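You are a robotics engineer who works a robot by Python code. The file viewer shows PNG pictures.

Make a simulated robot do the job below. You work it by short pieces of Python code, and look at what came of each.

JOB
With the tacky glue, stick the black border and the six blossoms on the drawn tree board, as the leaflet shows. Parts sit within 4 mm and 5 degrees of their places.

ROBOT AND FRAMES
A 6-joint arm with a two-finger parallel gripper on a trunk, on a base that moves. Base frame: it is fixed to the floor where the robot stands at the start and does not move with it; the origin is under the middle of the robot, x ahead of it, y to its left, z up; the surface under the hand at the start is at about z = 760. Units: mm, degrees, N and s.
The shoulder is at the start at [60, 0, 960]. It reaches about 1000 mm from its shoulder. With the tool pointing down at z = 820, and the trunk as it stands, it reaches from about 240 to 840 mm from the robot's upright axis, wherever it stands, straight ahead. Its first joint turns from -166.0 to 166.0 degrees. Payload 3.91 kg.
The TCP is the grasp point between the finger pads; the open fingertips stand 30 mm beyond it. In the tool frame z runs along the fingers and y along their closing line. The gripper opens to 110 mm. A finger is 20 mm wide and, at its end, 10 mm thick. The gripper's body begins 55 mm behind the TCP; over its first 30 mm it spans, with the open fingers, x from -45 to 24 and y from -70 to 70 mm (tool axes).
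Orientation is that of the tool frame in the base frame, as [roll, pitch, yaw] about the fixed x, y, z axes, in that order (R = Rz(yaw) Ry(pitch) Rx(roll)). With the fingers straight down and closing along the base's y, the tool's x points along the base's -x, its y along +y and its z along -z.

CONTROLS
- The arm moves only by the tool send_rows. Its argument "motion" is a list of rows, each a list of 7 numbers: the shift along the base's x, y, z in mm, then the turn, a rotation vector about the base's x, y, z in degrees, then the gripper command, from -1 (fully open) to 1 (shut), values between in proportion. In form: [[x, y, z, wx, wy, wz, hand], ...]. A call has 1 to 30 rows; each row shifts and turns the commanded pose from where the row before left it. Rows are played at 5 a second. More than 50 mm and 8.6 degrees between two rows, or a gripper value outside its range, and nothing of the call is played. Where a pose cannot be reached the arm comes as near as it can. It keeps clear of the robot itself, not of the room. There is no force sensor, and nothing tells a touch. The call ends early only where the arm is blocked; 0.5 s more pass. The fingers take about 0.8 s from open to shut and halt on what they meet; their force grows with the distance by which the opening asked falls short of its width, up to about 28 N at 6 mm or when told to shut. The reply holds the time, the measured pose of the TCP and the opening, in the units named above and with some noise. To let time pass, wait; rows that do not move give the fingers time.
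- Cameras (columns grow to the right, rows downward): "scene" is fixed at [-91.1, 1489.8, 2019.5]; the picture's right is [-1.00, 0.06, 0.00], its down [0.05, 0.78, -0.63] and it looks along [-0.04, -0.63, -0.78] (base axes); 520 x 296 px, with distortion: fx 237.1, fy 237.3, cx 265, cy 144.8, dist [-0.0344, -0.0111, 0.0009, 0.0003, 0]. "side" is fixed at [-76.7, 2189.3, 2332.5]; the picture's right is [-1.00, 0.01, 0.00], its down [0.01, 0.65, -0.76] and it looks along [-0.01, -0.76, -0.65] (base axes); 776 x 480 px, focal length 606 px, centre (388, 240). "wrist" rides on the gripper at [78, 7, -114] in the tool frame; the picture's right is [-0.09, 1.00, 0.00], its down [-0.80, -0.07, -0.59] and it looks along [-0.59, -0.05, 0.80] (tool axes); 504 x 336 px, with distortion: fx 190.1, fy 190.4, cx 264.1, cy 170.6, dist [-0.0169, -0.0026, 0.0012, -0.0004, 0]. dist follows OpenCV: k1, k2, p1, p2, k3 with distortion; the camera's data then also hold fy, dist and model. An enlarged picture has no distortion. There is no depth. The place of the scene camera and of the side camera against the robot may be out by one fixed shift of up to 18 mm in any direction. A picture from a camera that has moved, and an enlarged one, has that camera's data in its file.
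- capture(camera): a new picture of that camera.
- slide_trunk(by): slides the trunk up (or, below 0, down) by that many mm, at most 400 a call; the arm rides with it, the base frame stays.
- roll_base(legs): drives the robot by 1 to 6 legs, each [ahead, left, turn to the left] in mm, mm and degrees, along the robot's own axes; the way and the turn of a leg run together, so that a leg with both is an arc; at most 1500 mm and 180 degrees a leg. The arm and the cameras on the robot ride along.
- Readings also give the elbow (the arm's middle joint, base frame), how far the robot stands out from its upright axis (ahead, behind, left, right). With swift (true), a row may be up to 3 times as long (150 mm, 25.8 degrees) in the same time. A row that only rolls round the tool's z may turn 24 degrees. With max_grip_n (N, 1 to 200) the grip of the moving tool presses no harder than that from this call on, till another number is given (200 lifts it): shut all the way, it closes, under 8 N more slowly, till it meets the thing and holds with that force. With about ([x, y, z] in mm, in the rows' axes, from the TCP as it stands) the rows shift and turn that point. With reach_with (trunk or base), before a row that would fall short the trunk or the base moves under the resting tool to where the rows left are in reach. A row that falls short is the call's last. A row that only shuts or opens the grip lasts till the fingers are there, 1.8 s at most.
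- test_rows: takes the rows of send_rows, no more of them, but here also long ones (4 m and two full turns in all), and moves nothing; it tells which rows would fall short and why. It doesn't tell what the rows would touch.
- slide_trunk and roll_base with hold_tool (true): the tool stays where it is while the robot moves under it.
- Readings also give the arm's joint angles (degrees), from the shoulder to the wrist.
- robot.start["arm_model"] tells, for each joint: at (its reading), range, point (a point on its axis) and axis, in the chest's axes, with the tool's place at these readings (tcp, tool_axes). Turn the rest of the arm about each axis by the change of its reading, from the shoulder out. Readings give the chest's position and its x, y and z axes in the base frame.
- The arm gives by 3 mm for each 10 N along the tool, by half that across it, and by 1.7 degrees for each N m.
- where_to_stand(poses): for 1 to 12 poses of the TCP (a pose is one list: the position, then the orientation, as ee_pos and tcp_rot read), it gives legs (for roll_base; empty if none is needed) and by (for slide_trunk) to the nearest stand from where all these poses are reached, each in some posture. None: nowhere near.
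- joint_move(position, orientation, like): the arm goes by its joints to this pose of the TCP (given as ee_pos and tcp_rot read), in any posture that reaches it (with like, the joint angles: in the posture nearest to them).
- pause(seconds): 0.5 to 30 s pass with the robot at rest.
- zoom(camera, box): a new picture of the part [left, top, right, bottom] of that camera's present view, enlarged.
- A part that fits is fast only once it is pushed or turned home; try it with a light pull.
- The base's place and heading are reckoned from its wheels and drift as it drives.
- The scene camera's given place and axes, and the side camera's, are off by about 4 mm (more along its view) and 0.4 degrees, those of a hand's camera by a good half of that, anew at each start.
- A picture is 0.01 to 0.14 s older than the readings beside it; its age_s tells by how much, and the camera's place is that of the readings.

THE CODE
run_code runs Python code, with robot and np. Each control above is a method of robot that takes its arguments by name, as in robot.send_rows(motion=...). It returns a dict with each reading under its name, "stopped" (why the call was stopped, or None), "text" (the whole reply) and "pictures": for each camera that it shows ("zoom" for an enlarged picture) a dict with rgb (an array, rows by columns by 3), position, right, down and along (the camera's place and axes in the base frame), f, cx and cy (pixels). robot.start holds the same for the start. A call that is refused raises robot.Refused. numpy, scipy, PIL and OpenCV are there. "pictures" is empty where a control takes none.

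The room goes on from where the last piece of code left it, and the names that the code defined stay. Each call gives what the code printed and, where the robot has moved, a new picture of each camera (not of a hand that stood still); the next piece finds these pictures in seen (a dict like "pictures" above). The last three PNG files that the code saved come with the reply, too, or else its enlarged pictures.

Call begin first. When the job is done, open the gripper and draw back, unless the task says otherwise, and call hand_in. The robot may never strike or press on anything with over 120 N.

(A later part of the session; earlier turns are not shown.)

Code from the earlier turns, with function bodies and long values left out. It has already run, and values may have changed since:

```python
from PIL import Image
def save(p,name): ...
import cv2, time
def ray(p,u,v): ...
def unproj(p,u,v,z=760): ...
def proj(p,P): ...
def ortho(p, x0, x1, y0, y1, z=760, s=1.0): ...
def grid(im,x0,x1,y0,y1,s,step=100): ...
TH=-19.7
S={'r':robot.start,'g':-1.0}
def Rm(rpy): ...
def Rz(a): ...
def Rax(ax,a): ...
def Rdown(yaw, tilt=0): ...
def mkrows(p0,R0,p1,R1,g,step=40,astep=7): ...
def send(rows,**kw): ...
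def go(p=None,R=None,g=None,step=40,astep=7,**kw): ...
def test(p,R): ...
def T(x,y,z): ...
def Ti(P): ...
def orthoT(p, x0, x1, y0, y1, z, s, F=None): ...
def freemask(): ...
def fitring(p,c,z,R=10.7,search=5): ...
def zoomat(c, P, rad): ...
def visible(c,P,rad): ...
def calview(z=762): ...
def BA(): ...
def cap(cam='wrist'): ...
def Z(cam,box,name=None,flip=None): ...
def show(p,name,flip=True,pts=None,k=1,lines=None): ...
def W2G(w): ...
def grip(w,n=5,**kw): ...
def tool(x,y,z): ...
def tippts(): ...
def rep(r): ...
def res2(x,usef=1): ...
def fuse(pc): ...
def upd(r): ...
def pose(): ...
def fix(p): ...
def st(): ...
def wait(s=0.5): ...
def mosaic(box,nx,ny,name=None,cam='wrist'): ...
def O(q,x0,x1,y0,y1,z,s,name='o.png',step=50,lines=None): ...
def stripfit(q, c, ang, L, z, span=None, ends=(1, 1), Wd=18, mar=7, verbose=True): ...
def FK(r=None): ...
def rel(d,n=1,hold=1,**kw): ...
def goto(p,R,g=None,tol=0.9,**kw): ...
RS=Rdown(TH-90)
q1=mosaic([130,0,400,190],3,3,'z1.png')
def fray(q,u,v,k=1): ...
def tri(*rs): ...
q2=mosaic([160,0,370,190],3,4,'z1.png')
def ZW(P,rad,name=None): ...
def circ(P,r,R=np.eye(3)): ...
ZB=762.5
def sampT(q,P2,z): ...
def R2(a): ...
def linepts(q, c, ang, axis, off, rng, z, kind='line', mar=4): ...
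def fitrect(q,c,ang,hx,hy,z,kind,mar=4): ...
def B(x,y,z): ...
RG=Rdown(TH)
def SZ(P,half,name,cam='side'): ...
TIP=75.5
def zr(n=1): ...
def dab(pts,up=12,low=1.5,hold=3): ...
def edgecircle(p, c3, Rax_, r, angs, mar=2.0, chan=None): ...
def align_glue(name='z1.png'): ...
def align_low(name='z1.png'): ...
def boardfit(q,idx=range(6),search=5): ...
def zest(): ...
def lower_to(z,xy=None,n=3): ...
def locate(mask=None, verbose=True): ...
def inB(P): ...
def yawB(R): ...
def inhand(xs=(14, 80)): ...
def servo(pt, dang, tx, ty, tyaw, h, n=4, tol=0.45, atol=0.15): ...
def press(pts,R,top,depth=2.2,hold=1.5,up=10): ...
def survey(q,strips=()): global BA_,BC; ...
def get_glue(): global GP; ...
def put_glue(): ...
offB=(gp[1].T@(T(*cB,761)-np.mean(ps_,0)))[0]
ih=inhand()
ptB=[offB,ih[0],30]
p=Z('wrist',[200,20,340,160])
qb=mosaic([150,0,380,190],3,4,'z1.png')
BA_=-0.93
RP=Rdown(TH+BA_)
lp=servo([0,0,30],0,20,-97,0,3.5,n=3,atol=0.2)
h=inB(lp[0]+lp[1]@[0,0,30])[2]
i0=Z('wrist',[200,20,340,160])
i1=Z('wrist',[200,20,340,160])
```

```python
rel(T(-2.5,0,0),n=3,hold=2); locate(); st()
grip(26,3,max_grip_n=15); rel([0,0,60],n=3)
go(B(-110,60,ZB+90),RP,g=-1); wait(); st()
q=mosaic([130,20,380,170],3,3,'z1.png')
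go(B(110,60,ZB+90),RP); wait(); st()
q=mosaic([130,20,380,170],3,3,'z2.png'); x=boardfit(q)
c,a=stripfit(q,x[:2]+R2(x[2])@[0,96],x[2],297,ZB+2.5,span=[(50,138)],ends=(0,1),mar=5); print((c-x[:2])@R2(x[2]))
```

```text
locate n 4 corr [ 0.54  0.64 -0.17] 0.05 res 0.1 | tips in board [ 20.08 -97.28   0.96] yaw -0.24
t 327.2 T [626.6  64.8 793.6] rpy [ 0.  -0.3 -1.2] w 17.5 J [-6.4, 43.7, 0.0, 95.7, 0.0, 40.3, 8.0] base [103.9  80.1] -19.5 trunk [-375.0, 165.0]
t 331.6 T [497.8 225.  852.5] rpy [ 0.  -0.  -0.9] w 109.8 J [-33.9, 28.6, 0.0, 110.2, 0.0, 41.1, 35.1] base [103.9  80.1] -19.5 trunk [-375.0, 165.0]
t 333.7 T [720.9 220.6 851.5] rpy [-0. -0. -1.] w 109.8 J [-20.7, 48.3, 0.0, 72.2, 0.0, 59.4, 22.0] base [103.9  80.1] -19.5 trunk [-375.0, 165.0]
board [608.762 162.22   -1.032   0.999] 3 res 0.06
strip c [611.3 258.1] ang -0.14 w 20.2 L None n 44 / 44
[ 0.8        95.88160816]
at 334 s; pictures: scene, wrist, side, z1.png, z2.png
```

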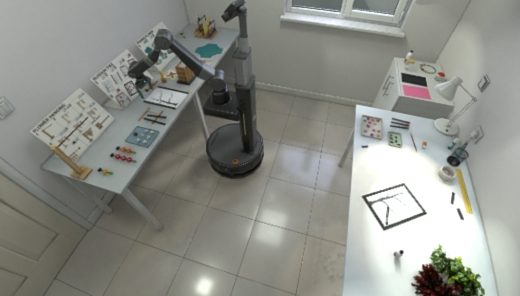

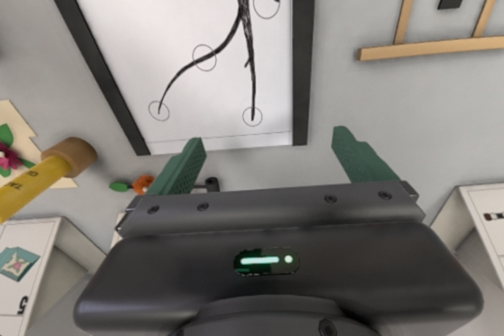

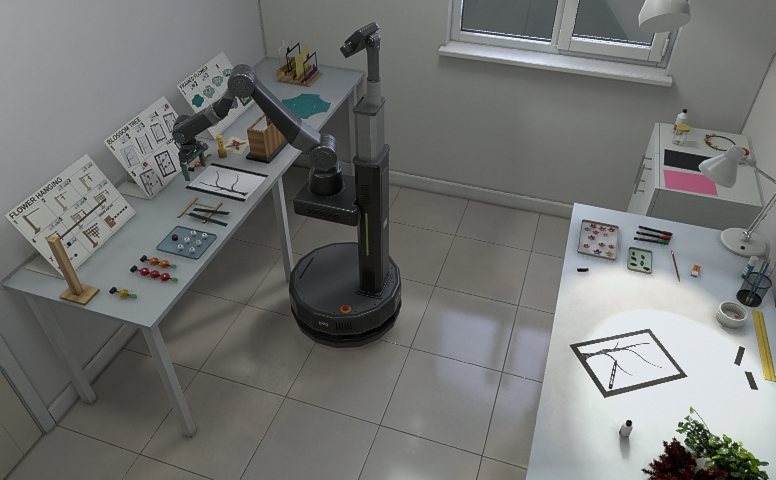

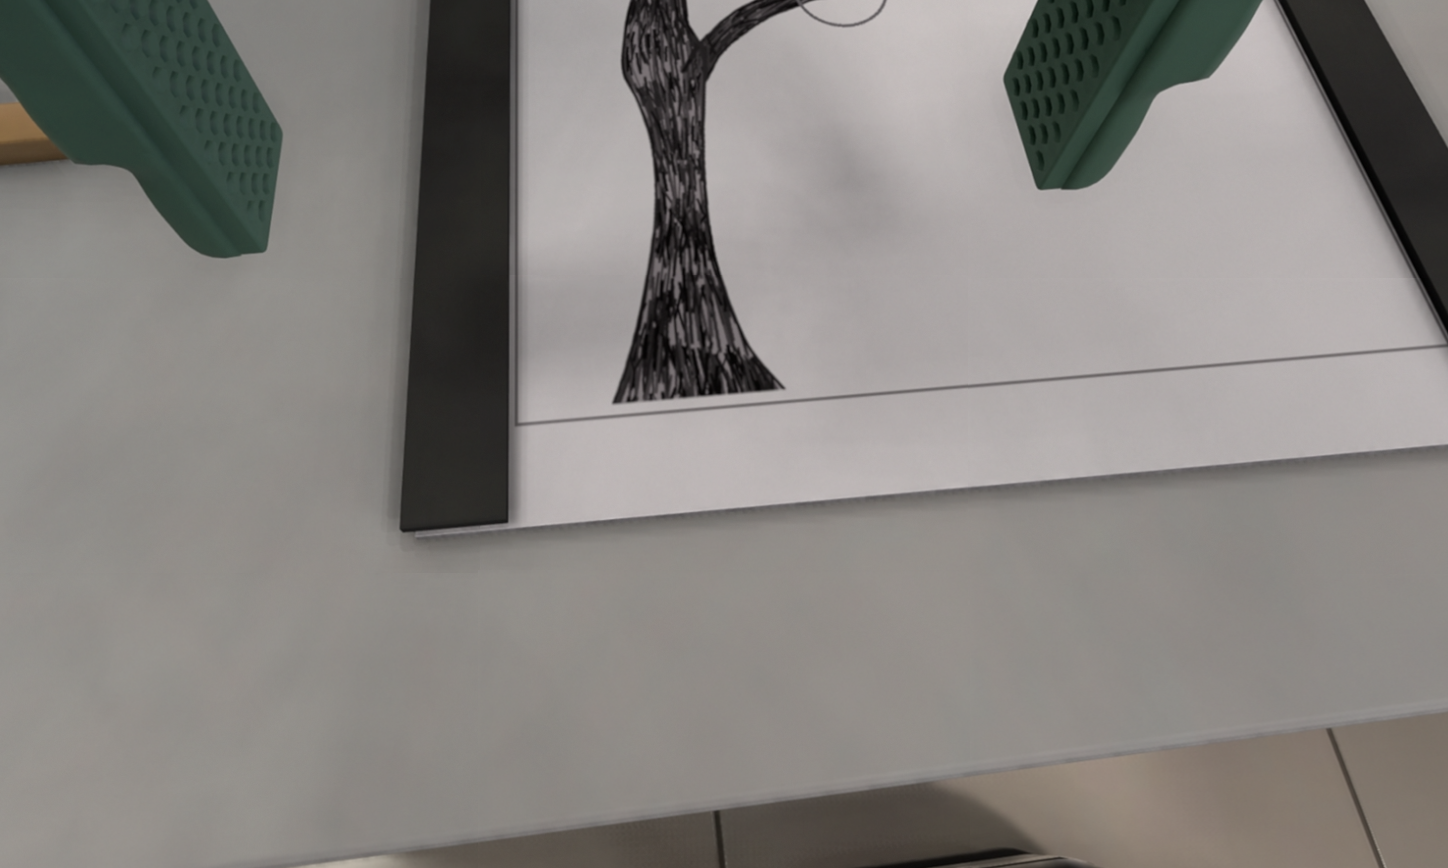

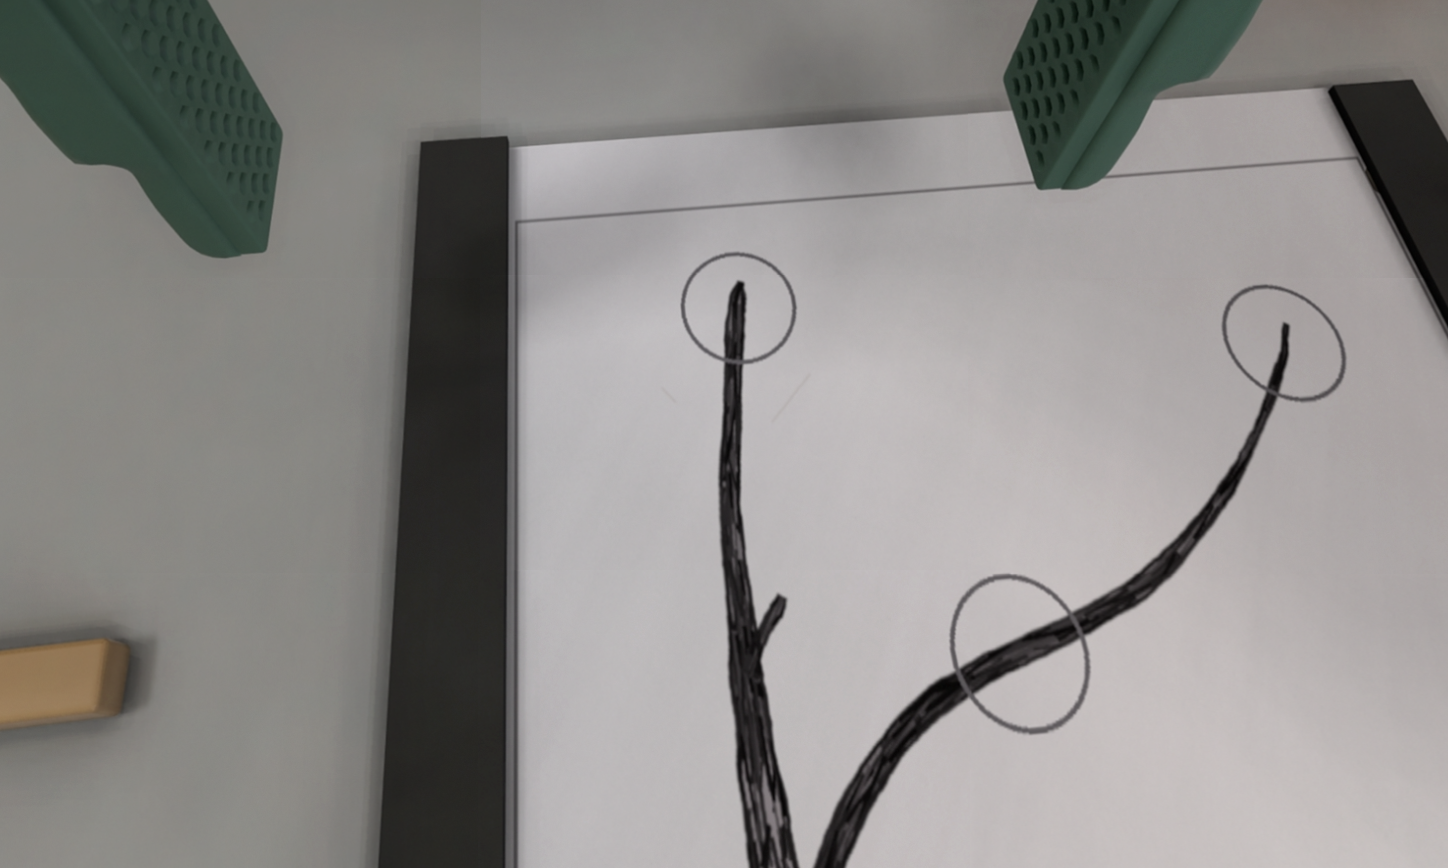

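```python
BC=np.array([608.7,162.6]); BA_=-1.0
go(T(600,400,880),Rdown(TH)); goto(T(510,405,880),Rdown(TH)); st()
q3=mosaic([200,0,340,190],2,4,'z1.png')
```

```text
t 338.7 T [509.7 405.3 880.4] rpy [-0.1  0.1  0.1] w 109.8 J [-50.9, 36.0, 0.0, 90.0, 0.0, 54.1, 51.2] base [103.9  80.1] -19.5 trunk [-375.0, 165.0]
at 339 s; pictures: scene, wrist, side, z1.png
```

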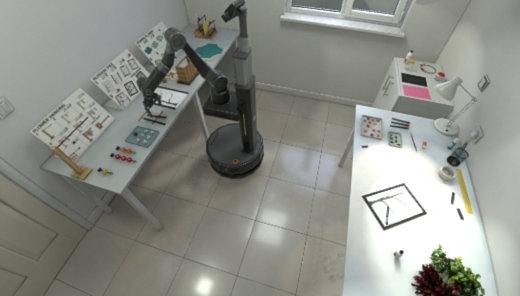

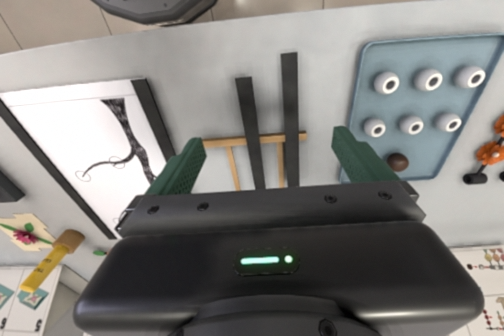

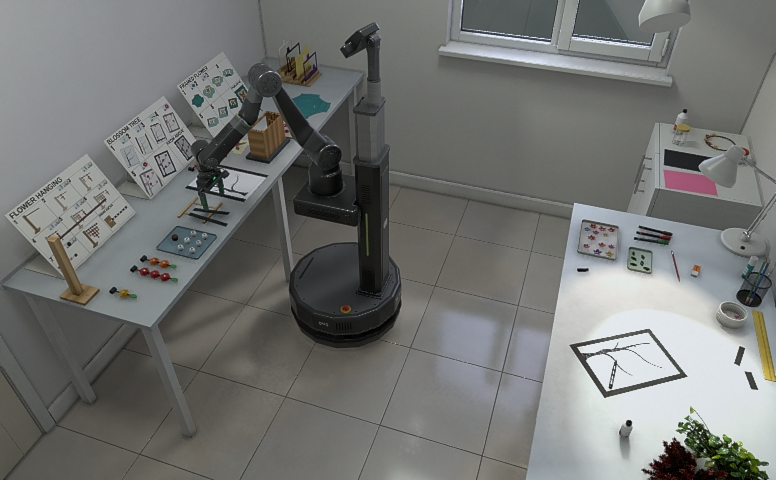

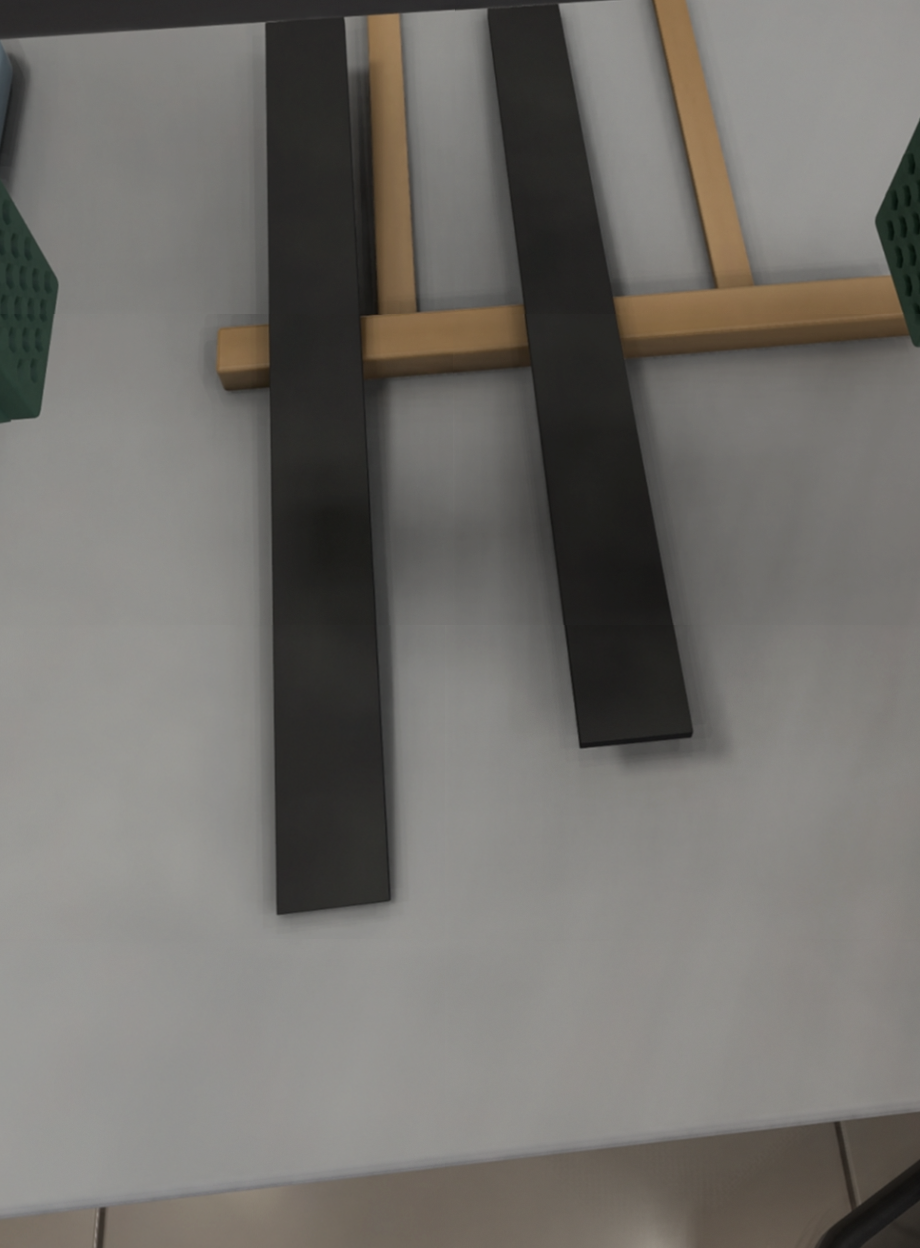

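```python
obs={'1fr':[(q1,367,361),(q2,778,122)],'1fl':[(q1,361,424),(q2,695,128)],'1nr':[(q1,982,281),(q2,981,1156),(q3,691,731)],'1nl':[(q1,999,342),(q2,835,1174),(q3,580,742)],
'2fr':[(q1,394,542),(q2,528,153)],'2fl':[(q1,389,628),(q2,436,160)],'2nr':[(q1,1078,483),(q3,389,900)],'2nl':[(q1,1102,556),(q3,277,913)],
'railf':[(q1,706,652),(q2,378,551),(q3,219,328)],'railn':[(q1,747,648),(q2,376,611),(q3,218,370)]}
SPn={}
for k,o in obs.items():
    P,e=tri(*[fray(*a) for a in o]); SPn[k]=Ti(P); print(k,np.round(Ti(P),1),round(e,2))
SS={}
for s in '12':
    F=(SPn[s+'fr']+SPn[s+'fl'])/2; N=(SPn[s+'nr']+SPn[s+'nl'])/2; d=F-N
    SS[s]=((F+N)/2,np.degrees(np.arctan2(d[1],d[0])),np.degrees(np.arcsin(d[2]/np.linalg.norm(d)))); print(s,SS[s],np.linalg.norm(d))
```

```text
1fr [640.1 375.8 761.8] 0.08
1fl [639.4 393.7 762.8] 0.01
1nr [469.3 375.4 783.3] 0.47
1nl [469.3 392.8 782.8] 0.42
2fr [623.4 427.7 780.5] 0.0
2fl [622.8 445.4 781.2] 0.1
2nr [452.4 424.6 763.6] 0.22
2nl [452.2 442.1 763.7] 0.48
railf [552.6 454.8 770.2] 0.59
railn [543.1 454.6 770.2] 0.65
1 (array([554.51782192, 384.41313469, 772.66062946]), np.float64(0.22606645824813948), np.float64(-6.9535591983853715)) 171.7406116762732
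2 (array([537.69915622, 434.94100843, 772.25110625]), np.float64(1.0835507535806215), np.float64(5.747799336545026)) 171.6505555335841
at 339 s; pictures: none, as the robot has not moved
```

```python
def imshift(a,b):
    A=cv2.GaussianBlur(a['rgb'].astype(np.float32).mean(2),(0,0),1.5); Bm=cv2.GaussianBlur(b['rgb'].astype(np.float32).mean(2),(0,0),1.5)
    w=np.eye(2,3,dtype=np.float32)
    try: _,w=cv2.findTransformECC(A,Bm,w,cv2.MOTION_TRANSLATION,(3,60,1e-5),None,1)
    except Exception as e: return np.array([np.nan,np.nan])
    return w[:,2]
def touch(box,step=0.7,nmax=10):
    a=Z('wrist',box); ax=pose()[1][:,2]
    for i in range(nmax):
        rel(ax*step,hold=2); b=Z('wrist',box); s=imshift(a,b); a=b
        print('  step',i,'tips z',round(zest()-30*abs(ax[2]),1),'shift',np.round(s,2))
R1=Rdown(TH+0.2,-6.6); C1=T(554.5,384.3,770)
go(C1-R1[:,2]*70,R1,g=W2G(28)); goto(C1-R1[:,2]*35,R1,step=15); st()
p=Z('wrist',[210,90,330,170]); show(p,'z1.png',k=2)
touch([150,90,234,146],nmax=9)
p=Z('wrist',[210,90,330,170]); show(p,'z2.png',k=2)
```

```text
t 344.5 T [558.4 384.3 805.4] rpy [-0.1  6.4  0.1] w 27.5 J [-43.1, 47.2, 0.0, 83.8, 5.4, 53.7, 40.1] base [103.9  80.1] -19.5 trunk [-375.0, 165.0]
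  step 0 tips z 774.1 shift [-1.15  3.76]
  step 1 tips z 773.4 shift [-3.87  3.41]
  step 2 tips z 772.8 shift [1.57 1.32]
  step 3 tips z 772.8 shift [-0.11 -0.09]
  step 4 tips z 771.6 shift [1.5  1.55]
  step 5 tips z 770.8 shift [-4.24  3.53]
  step 6 tips z 770.1 shift [-0.8   9.85]
  step 7 tips z 769.4 shift [0.95 0.96]
  step 8 tips z 769.4 shift [0.55 0.01]
at 351 s; pictures: scene, wrist, side, z1.png, z2.png
```

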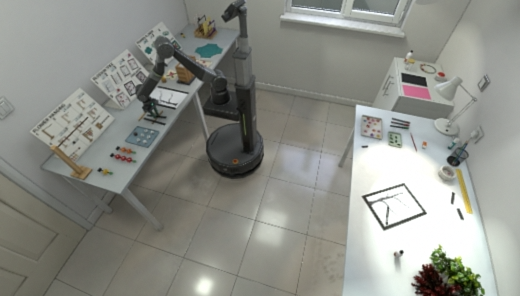

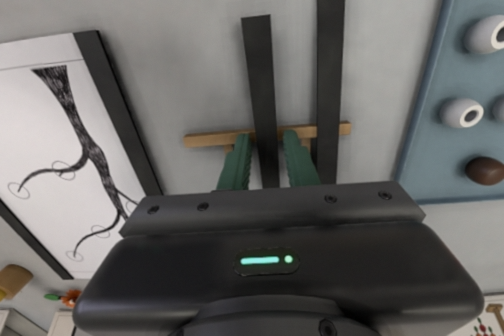

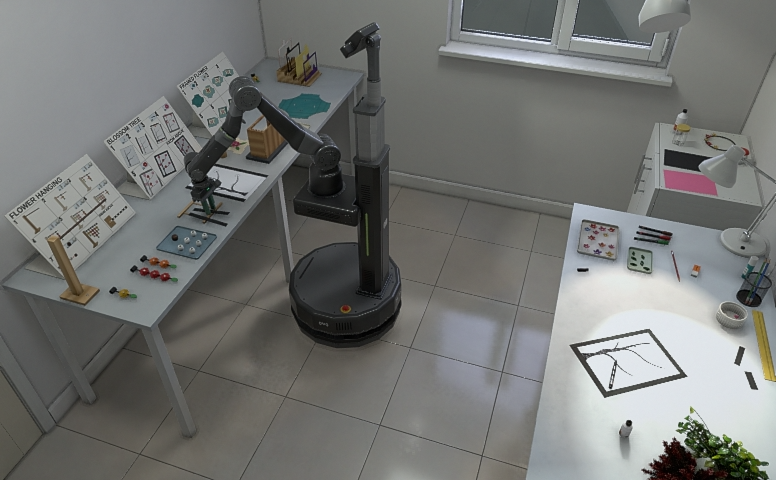

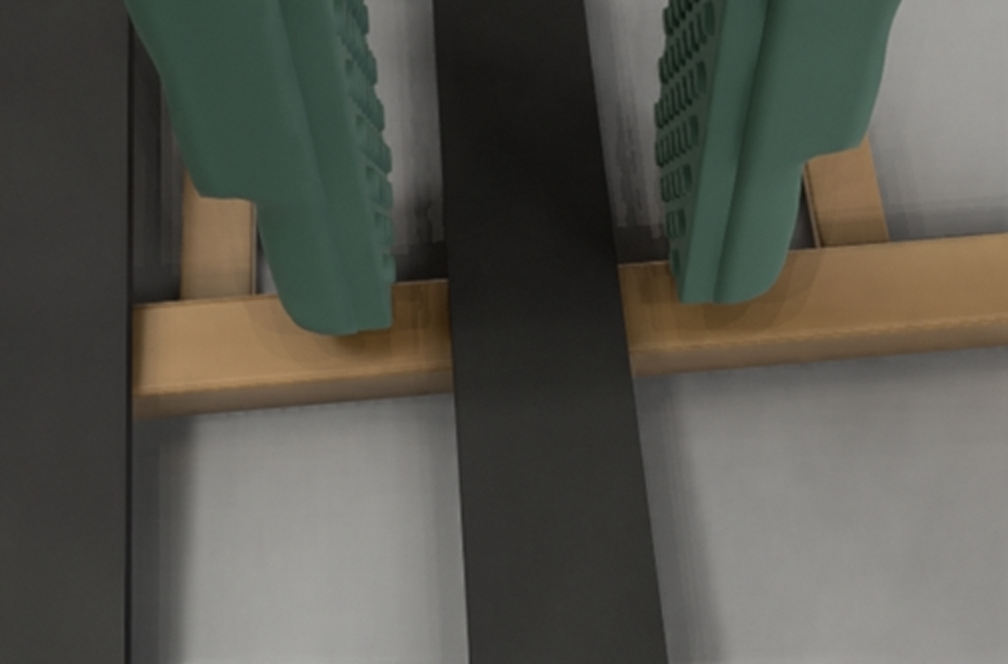

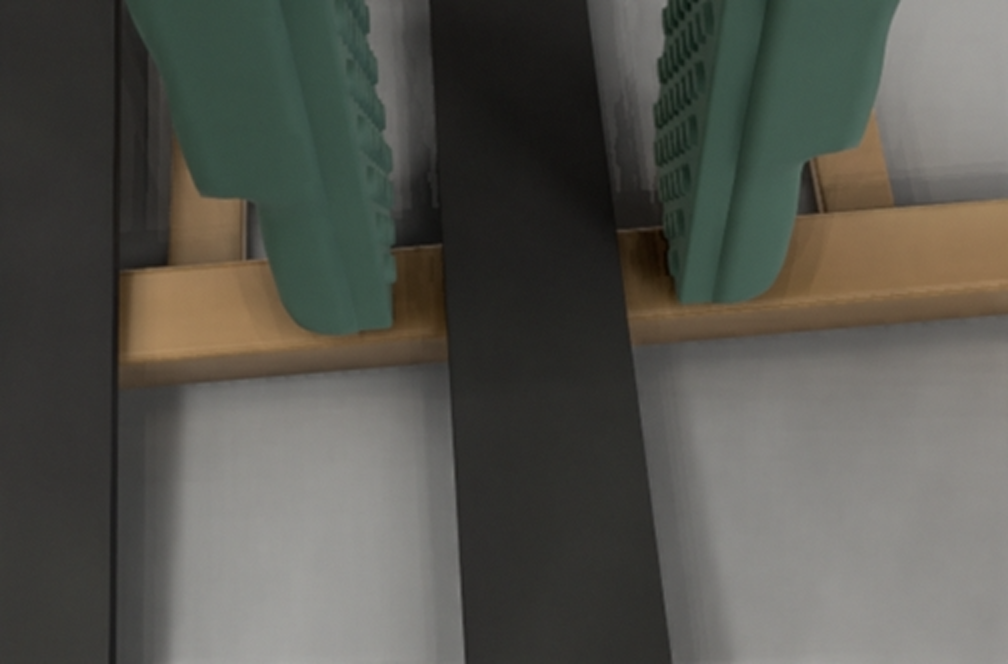

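```python
grip(0,3,max_grip_n=15); st()
rel([0,0,15],n=3); st(); assert 16<S['r']['width']<19
rel([0,0,35],n=2); ih=inhand(xs=(25,75))
SZ(tool(0,0,30),30,'z1.png')
```

```text
t 352.5 T [558.  384.6 799.3] rpy [0.2 6.4 0.1] w 17.3 J [-43.1, 47.7, 0.0, 84.2, 5.7, 52.8, 39.8] base [103.9  80.1] -19.5 trunk [-375.0, 165.0]
t 353.4 T [557.9 384.7 813. ] rpy [0.2 6.4 0.1] w 17.3 J [-43.2, 46.3, 0.0, 83.8, 5.6, 54.5, 40.0] base [103.9  80.1] -19.5 trunk [-375.0, 165.0]
in hand: y0 0.19 angle -0.18 width [17.97 17.94] 25
at 354 s; pictures: scene, wrist, side, z1.png
```

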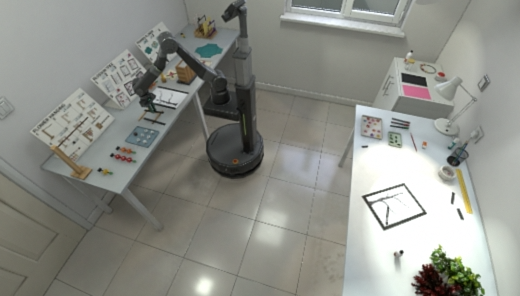

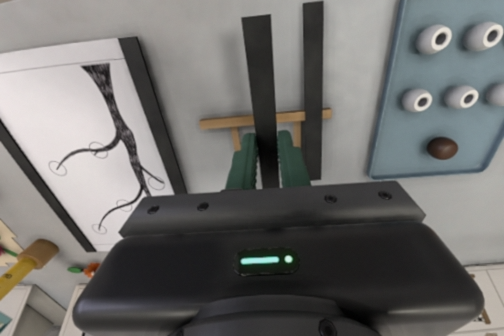

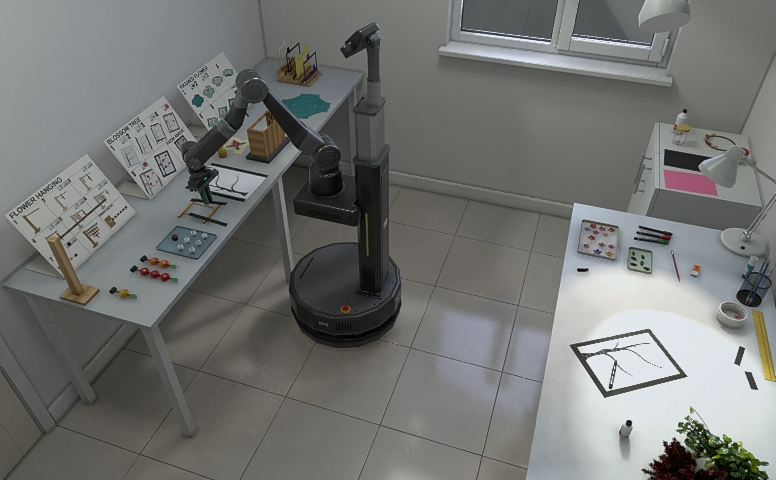

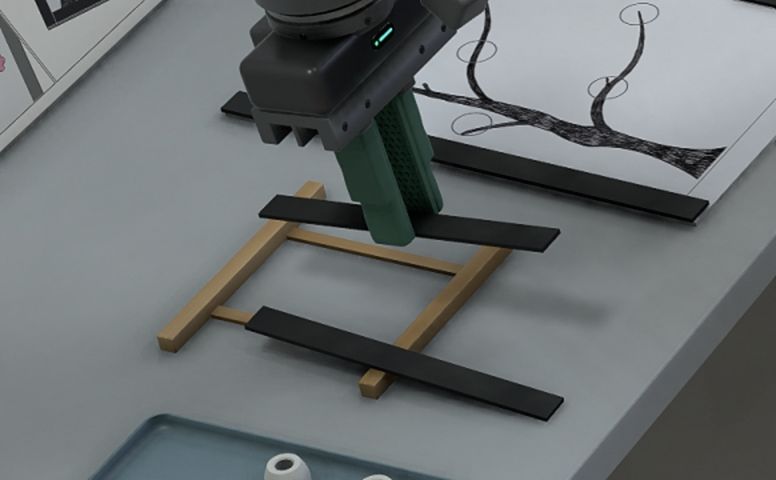

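```python
def park(x,y):
    go(T(x,y,850),RS,step=25,astep=6); goto(T(x,y,797),RS,step=15); lower_to(789.6); st()
    grip(28,3); rel([0,0,70],n=4,hold=0)
park(770,395)
R2_=Rdown(TH+1.0,6.2); C2=T(537.7,434.9,769.3)
go(C2-R2_[:,2]*85,R2_,g=W2G(27)); goto(C2-R2_[:,2]*35,R2_,step=15); st()
p=Z('wrist',[210,90,330,170]); show(p,'z1.png',k=2)
```

```text
t 363.1 T [770.2 394.8 790. ] rpy [ -0.1  -0.2 -90.1] w 17.3 J [-32.8, 65.6, 0.0, 47.5, -0.1, 67.1, 123.4] base [103.9  80.1] -19.5 trunk [-375.0, 165.0]
t 371.3 T [534.5 434.2 805.8] rpy [ 0.1 -6.1  1.2] w 27.3 J [-52.6, 45.8, 0.0, 89.7, -7.2, 40.8, 57.2] base [103.9  80.1] -19.5 trunk [-375.0, 165.0]
at 371 s; pictures: scene, wrist, side, z1.png
```

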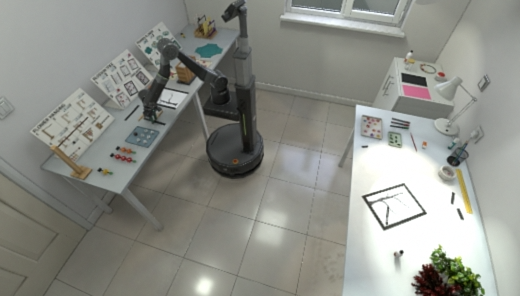

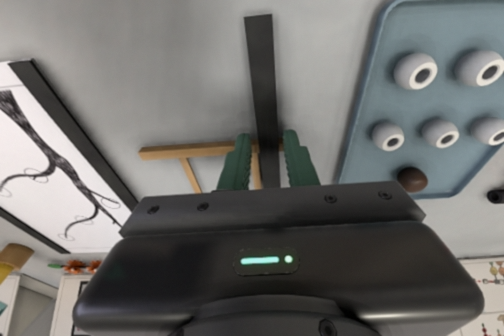

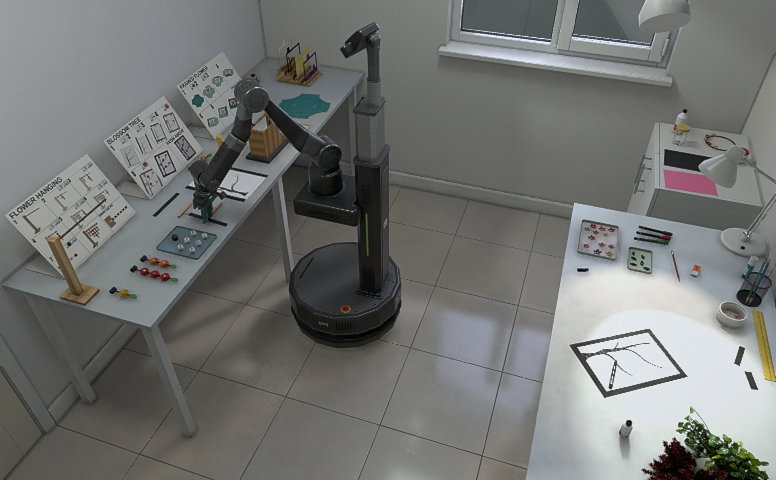

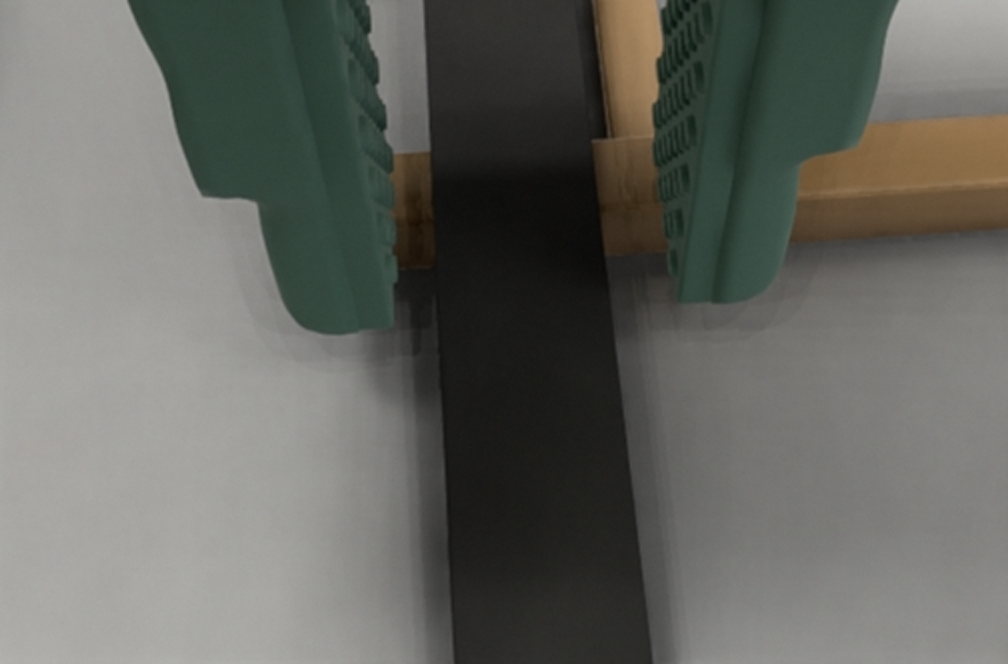

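```python
rel(T(0,1.0,0)+R2_[:,2]*3,hold=2)
touch([120,110,204,166],nmax=6)
grip(0,3,max_grip_n=15); st()
rel([0,0,15],n=3); st(); assert 16<S['r']['width']<19
rel([0,0,35],n=2); ih=inhand(xs=(25,75))
SZ(tool(0,0,30),30,'z1.png')
```

```text
step 0 tips z 770.5 shift [1.27 3.51]
  step 1 tips z 770.6 shift [-0.15 -0.06]
  step 2 tips z 770.5 shift [-4.16  1.15]
  step 3 tips z 769.5 shift [1.23 3.45]
  step 4 tips z 769.6 shift [-0.28 -0.24]
  step 5 tips z 769.6 shift [-1.82 -0.65]
t 377.9 T [534.3 435.3 799.5] rpy [ 0.1 -6.5  1. ] w 17.4 J [-52.7, 46.5, 0.0, 89.9, -7.9, 39.7, 58.1] base [103.9  80. ] -19.5 trunk [-375.0, 165.0]
t 379.0 T [534.5 434.8 812.8] rpy [ 0.4 -6.4  0.9] w 17.3 J [-52.6, 44.9, 0.0, 89.7, -7.2, 41.3, 57.3] base [103.9  80.1] -19.5 trunk [-375.0, 165.0]
in hand: y0 0.17 angle -0.15 width [17.97 18.  ] 25
at 380 s; pictures: scene, wrist, side, z1.png
```

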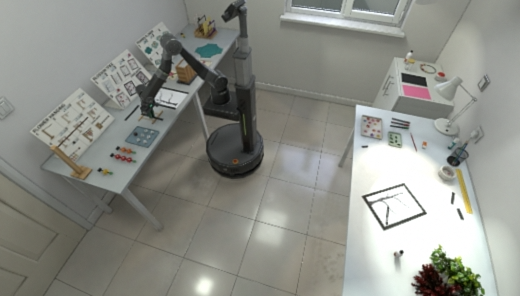

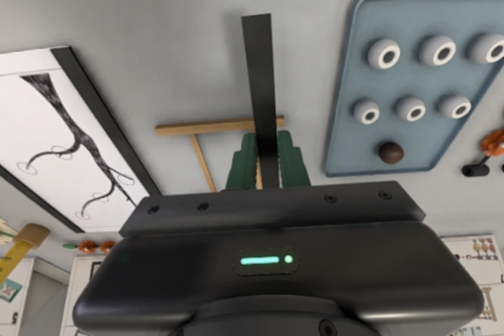

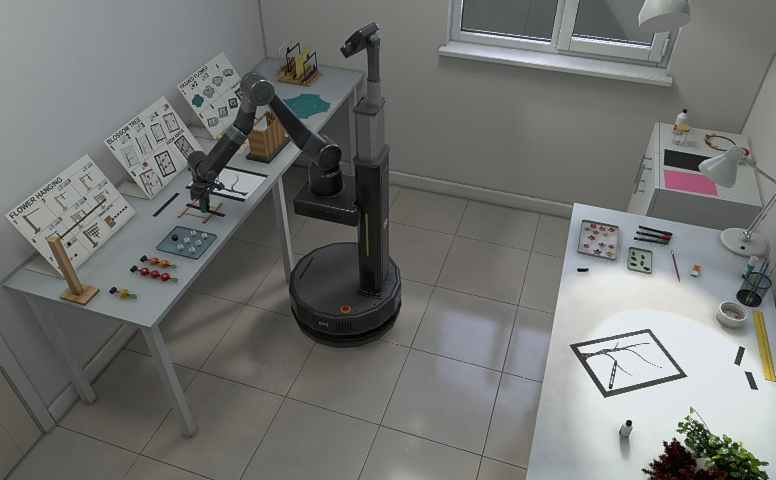

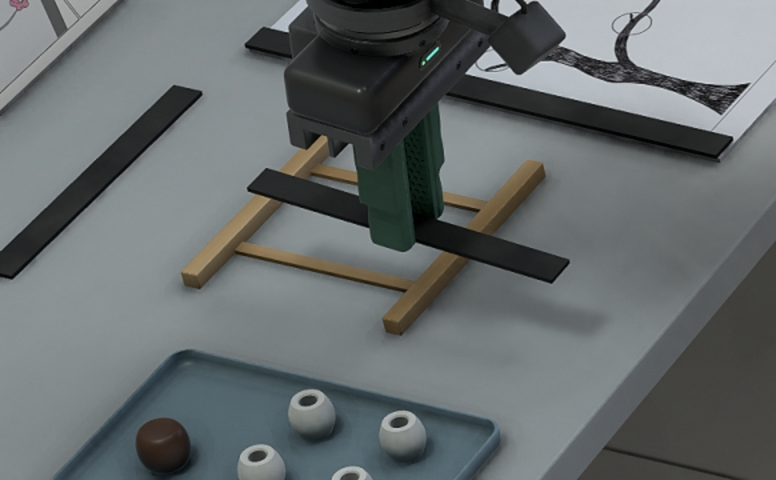

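```python
park(722,395)
goto(T(746,380,885),RS,g=-1); st()
qa=mosaic([200,0,340,190],2,4,'z1.png')
c1,a1=stripfit(qa,(770,395),-90,174,762); c2,a2=stripfit(qa,(722,395),-90,174,762)
goto(T(748,170,930),RS); st()
qt=mosaic([150,20,380,190],3,3)
O(qt,660,860,0,300,762,4,step=20)
```

```text
t 387.1 T [722.1 392.9 789.9] rpy [ -0.2  -0.  -90.3] w 17.3 J [-35.0, 60.5, 0.0, 58.6, 0.2, 61.0, 125.6] base [103.9  80.1] -19.5 trunk [-375.0, 165.0]
t 392.3 T [746.7 381.2 886.3] rpy [  0.3  -0.  -89.8] w 109.5 J [-32.9, 55.3, 0.0, 51.9, -0.2, 72.4, 123.3] base [103.9  80.1] -19.5 trunk [-375.0, 165.0]
strip c [769.6 391.4] ang -89.87 w 18.2 L 168.80000000000035 n 77 / 77
strip c [721.3 393.1] ang -90.03 w 18.4 L 173.40000000000043 n 77 / 77
t 395.8 T [747.3 171.  930.4] rpy [  0.2  -0.  -89.8] w 109.5 J [-15.2, 44.2, 0.0, 65.0, -0.1, 70.6, 105.5] base [103.9  80.1] -19.5 trunk [-375.0, 165.0]
at 396 s; pictures: scene, wrist, side, z1.png, o.png
```

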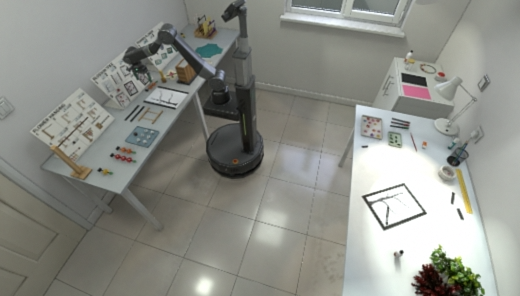

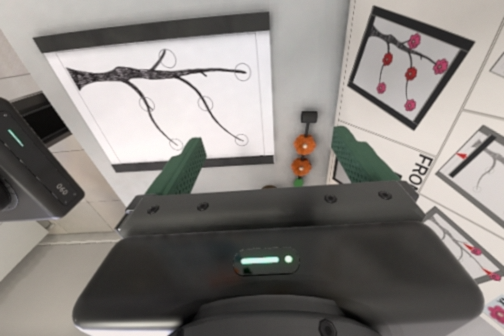

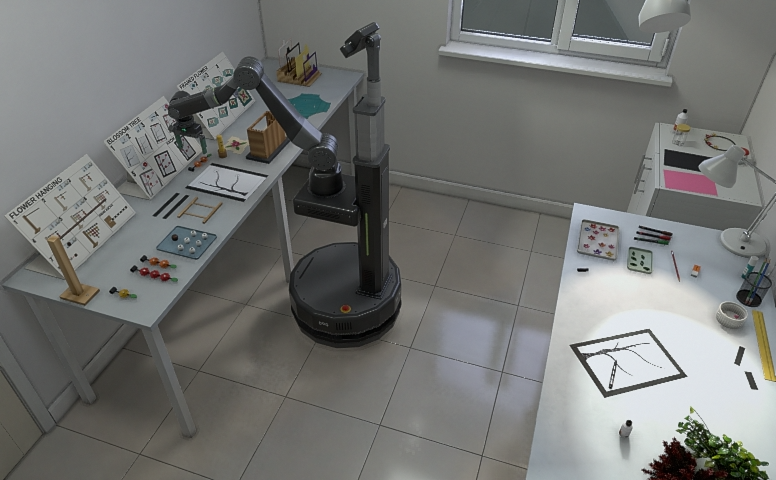

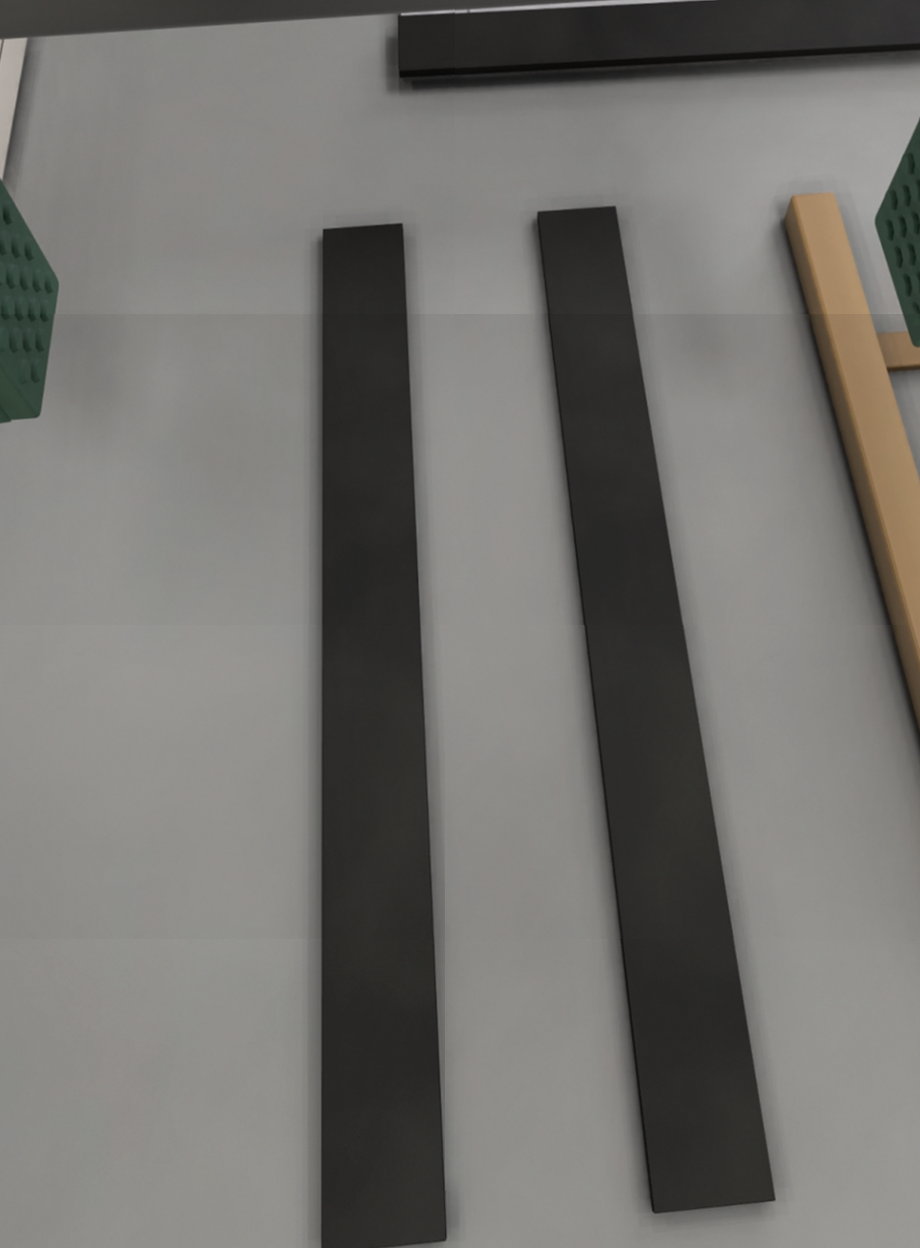

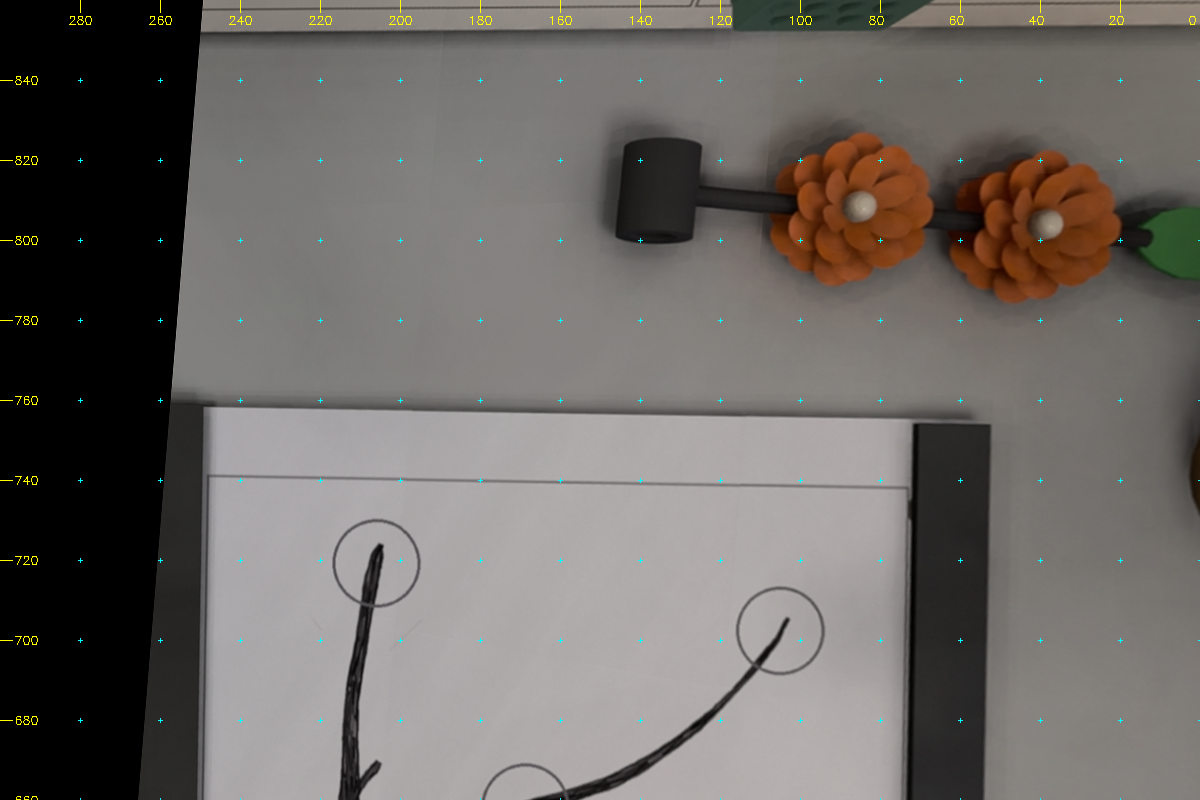

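```python
RP=Rdown(TH+BA_)
go(B(-20,97.7,ZB+110),RP,g=W2G(26)); goto(B(-20,97.7,ZB+37),RP,step=20)
lp=servo([0,0,30],0,-20,97.6,0,4.5,n=3,atol=0.3)
h=inB(lp[0]+lp[1]@[0,0,30])[2]; rel([0,0,1.7-h],n=2,hold=2); locate()
grip(0,3,max_grip_n=8); print(S['r']['width']); locate()
i0=Z('wrist',[200,20,380,140])
rel(T(2.5,0,0),n=3,hold=2); locate(); 
i1=Z('wrist',[200,20,380,140])
rel(T(-2.5,0,0),n=3,hold=2); locate(); 
Image.fromarray(np.vstack([i0['rgb'][::-1,::-1],i1['rgb'][::-1,::-1]])).save('z1.png')
grip(26,3,max_grip_n=15); rel([0,0,60],n=3)
```

```text
servo: part at [-18.67  97.23   8.07] yaw err 0.27 t 402.2
  servo: part at [-19.94  97.5    4.7 ] yaw err -0.26 t 402.9
locate n 2 corr [ 0.35 -1.22  0.74] -0.03 res 0.02 | tips in board [-19.9   97.13   1.67] yaw 0.25
17.5
locate n 2 corr [ 0.76 -1.1  -0.07] -0.07 res 0.05 | tips in board [-20.11  97.51   1.91] yaw 0.14
locate n 2 corr [-1.83 -0.67 -0.23] -0.09 res 0.02 | tips in board [-19.89  97.3    1.48] yaw 0.09
locate n 2 corr [ 0.06 -0.51  0.77] -0.2 res 0.09 | tips in board [-20.29  97.55   2.  ] yaw 0.08
at 410 s; pictures: scene, wrist, side, z1.png
```

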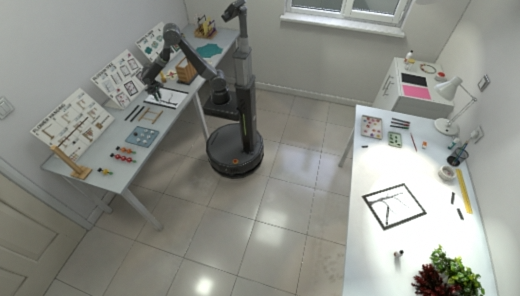

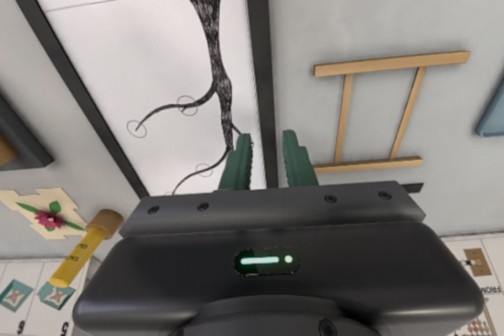

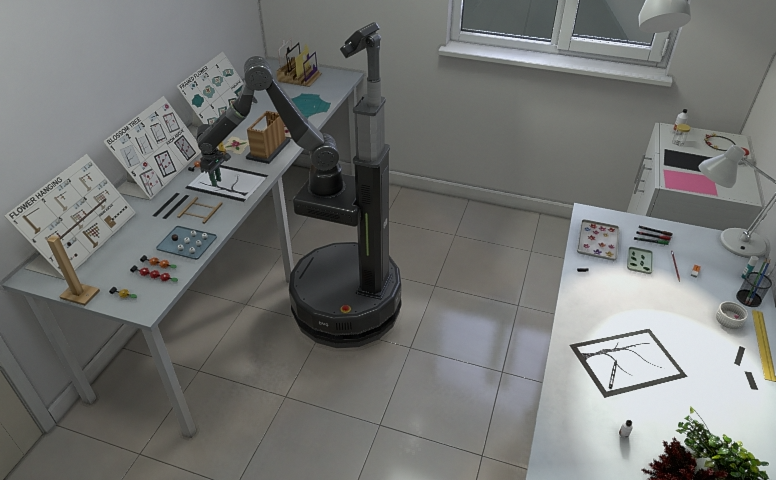

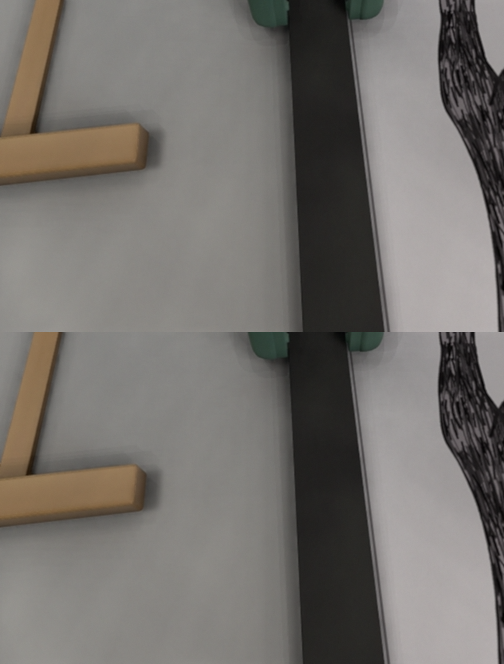

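```python
go(B(20,20,ZB+120),RP); wait(); lp=locate()
get_glue()
go(B(139.5,-62,ZB+TIP+50),RG); go(B(139.5,-62,ZB+TIP+16),RG)
dab([(139.5,-62),(139.5,0),(139.5,62)])
rel([0,0,30],n=1,hold=1); SZ(B(110,0,ZB),30,'z2.png')
put_glue()
```

```text
locate n 4 corr [ 0.72 -0.79  0.61] -0.26 res 0.07 | tips in board [20.52 19.09 91.42] yaw 0.02
tube off [-0.92  0.53  0.78] 0.01
t 424.4 T [739.3 -19.6 843.4] rpy [-0.1 -0.5  0.2] w 23.6 J [3.3, 49.4, 0.0, 71.4, -0.1, 58.6, -3.0] base [103.9  80.1] -19.5 trunk [-375.0, 165.0]
tube in tool [-0.54  0.07 53.  ] 0.05
dab 139.5 -62 tip height 1.8 t 430.8
dab 139.5 0 tip height 1.8 t 433.5
dab 139.5 62 tip height 0.6 t 436.2
tube in tool [-0.55  0.09 53.  ] 0.05081700075239581 hole [739.8 -20.4 792. ] 0.05312962040715252 delta [ -0.22  -0.47 -60.48]
low: tube in tool [-0.43  0.11 53.  ] 0.05 holder [739.6 -20.5 792. ] 0.17 delta [  0.13   0.26 -14.85]
low: tube in tool [-0.53  0.1  53.  ] 0.04 holder [740.9 -19.1 792. ] 0.17 delta [ 0.37 -0.21 -0.34]
t 442.7 T [739.9 -19.3 845.3] rpy [ 0.2 -0.1  0.1] w 23.6 J [3.5, 49.6, 0.0, 70.9, 0.2, 59.3, -3.2] base [103.9  80.1] -19.5 trunk [-375.0, 165.0]
at 445 s; pictures: scene, wrist, side, z2.png, g1.png, g2.png
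```

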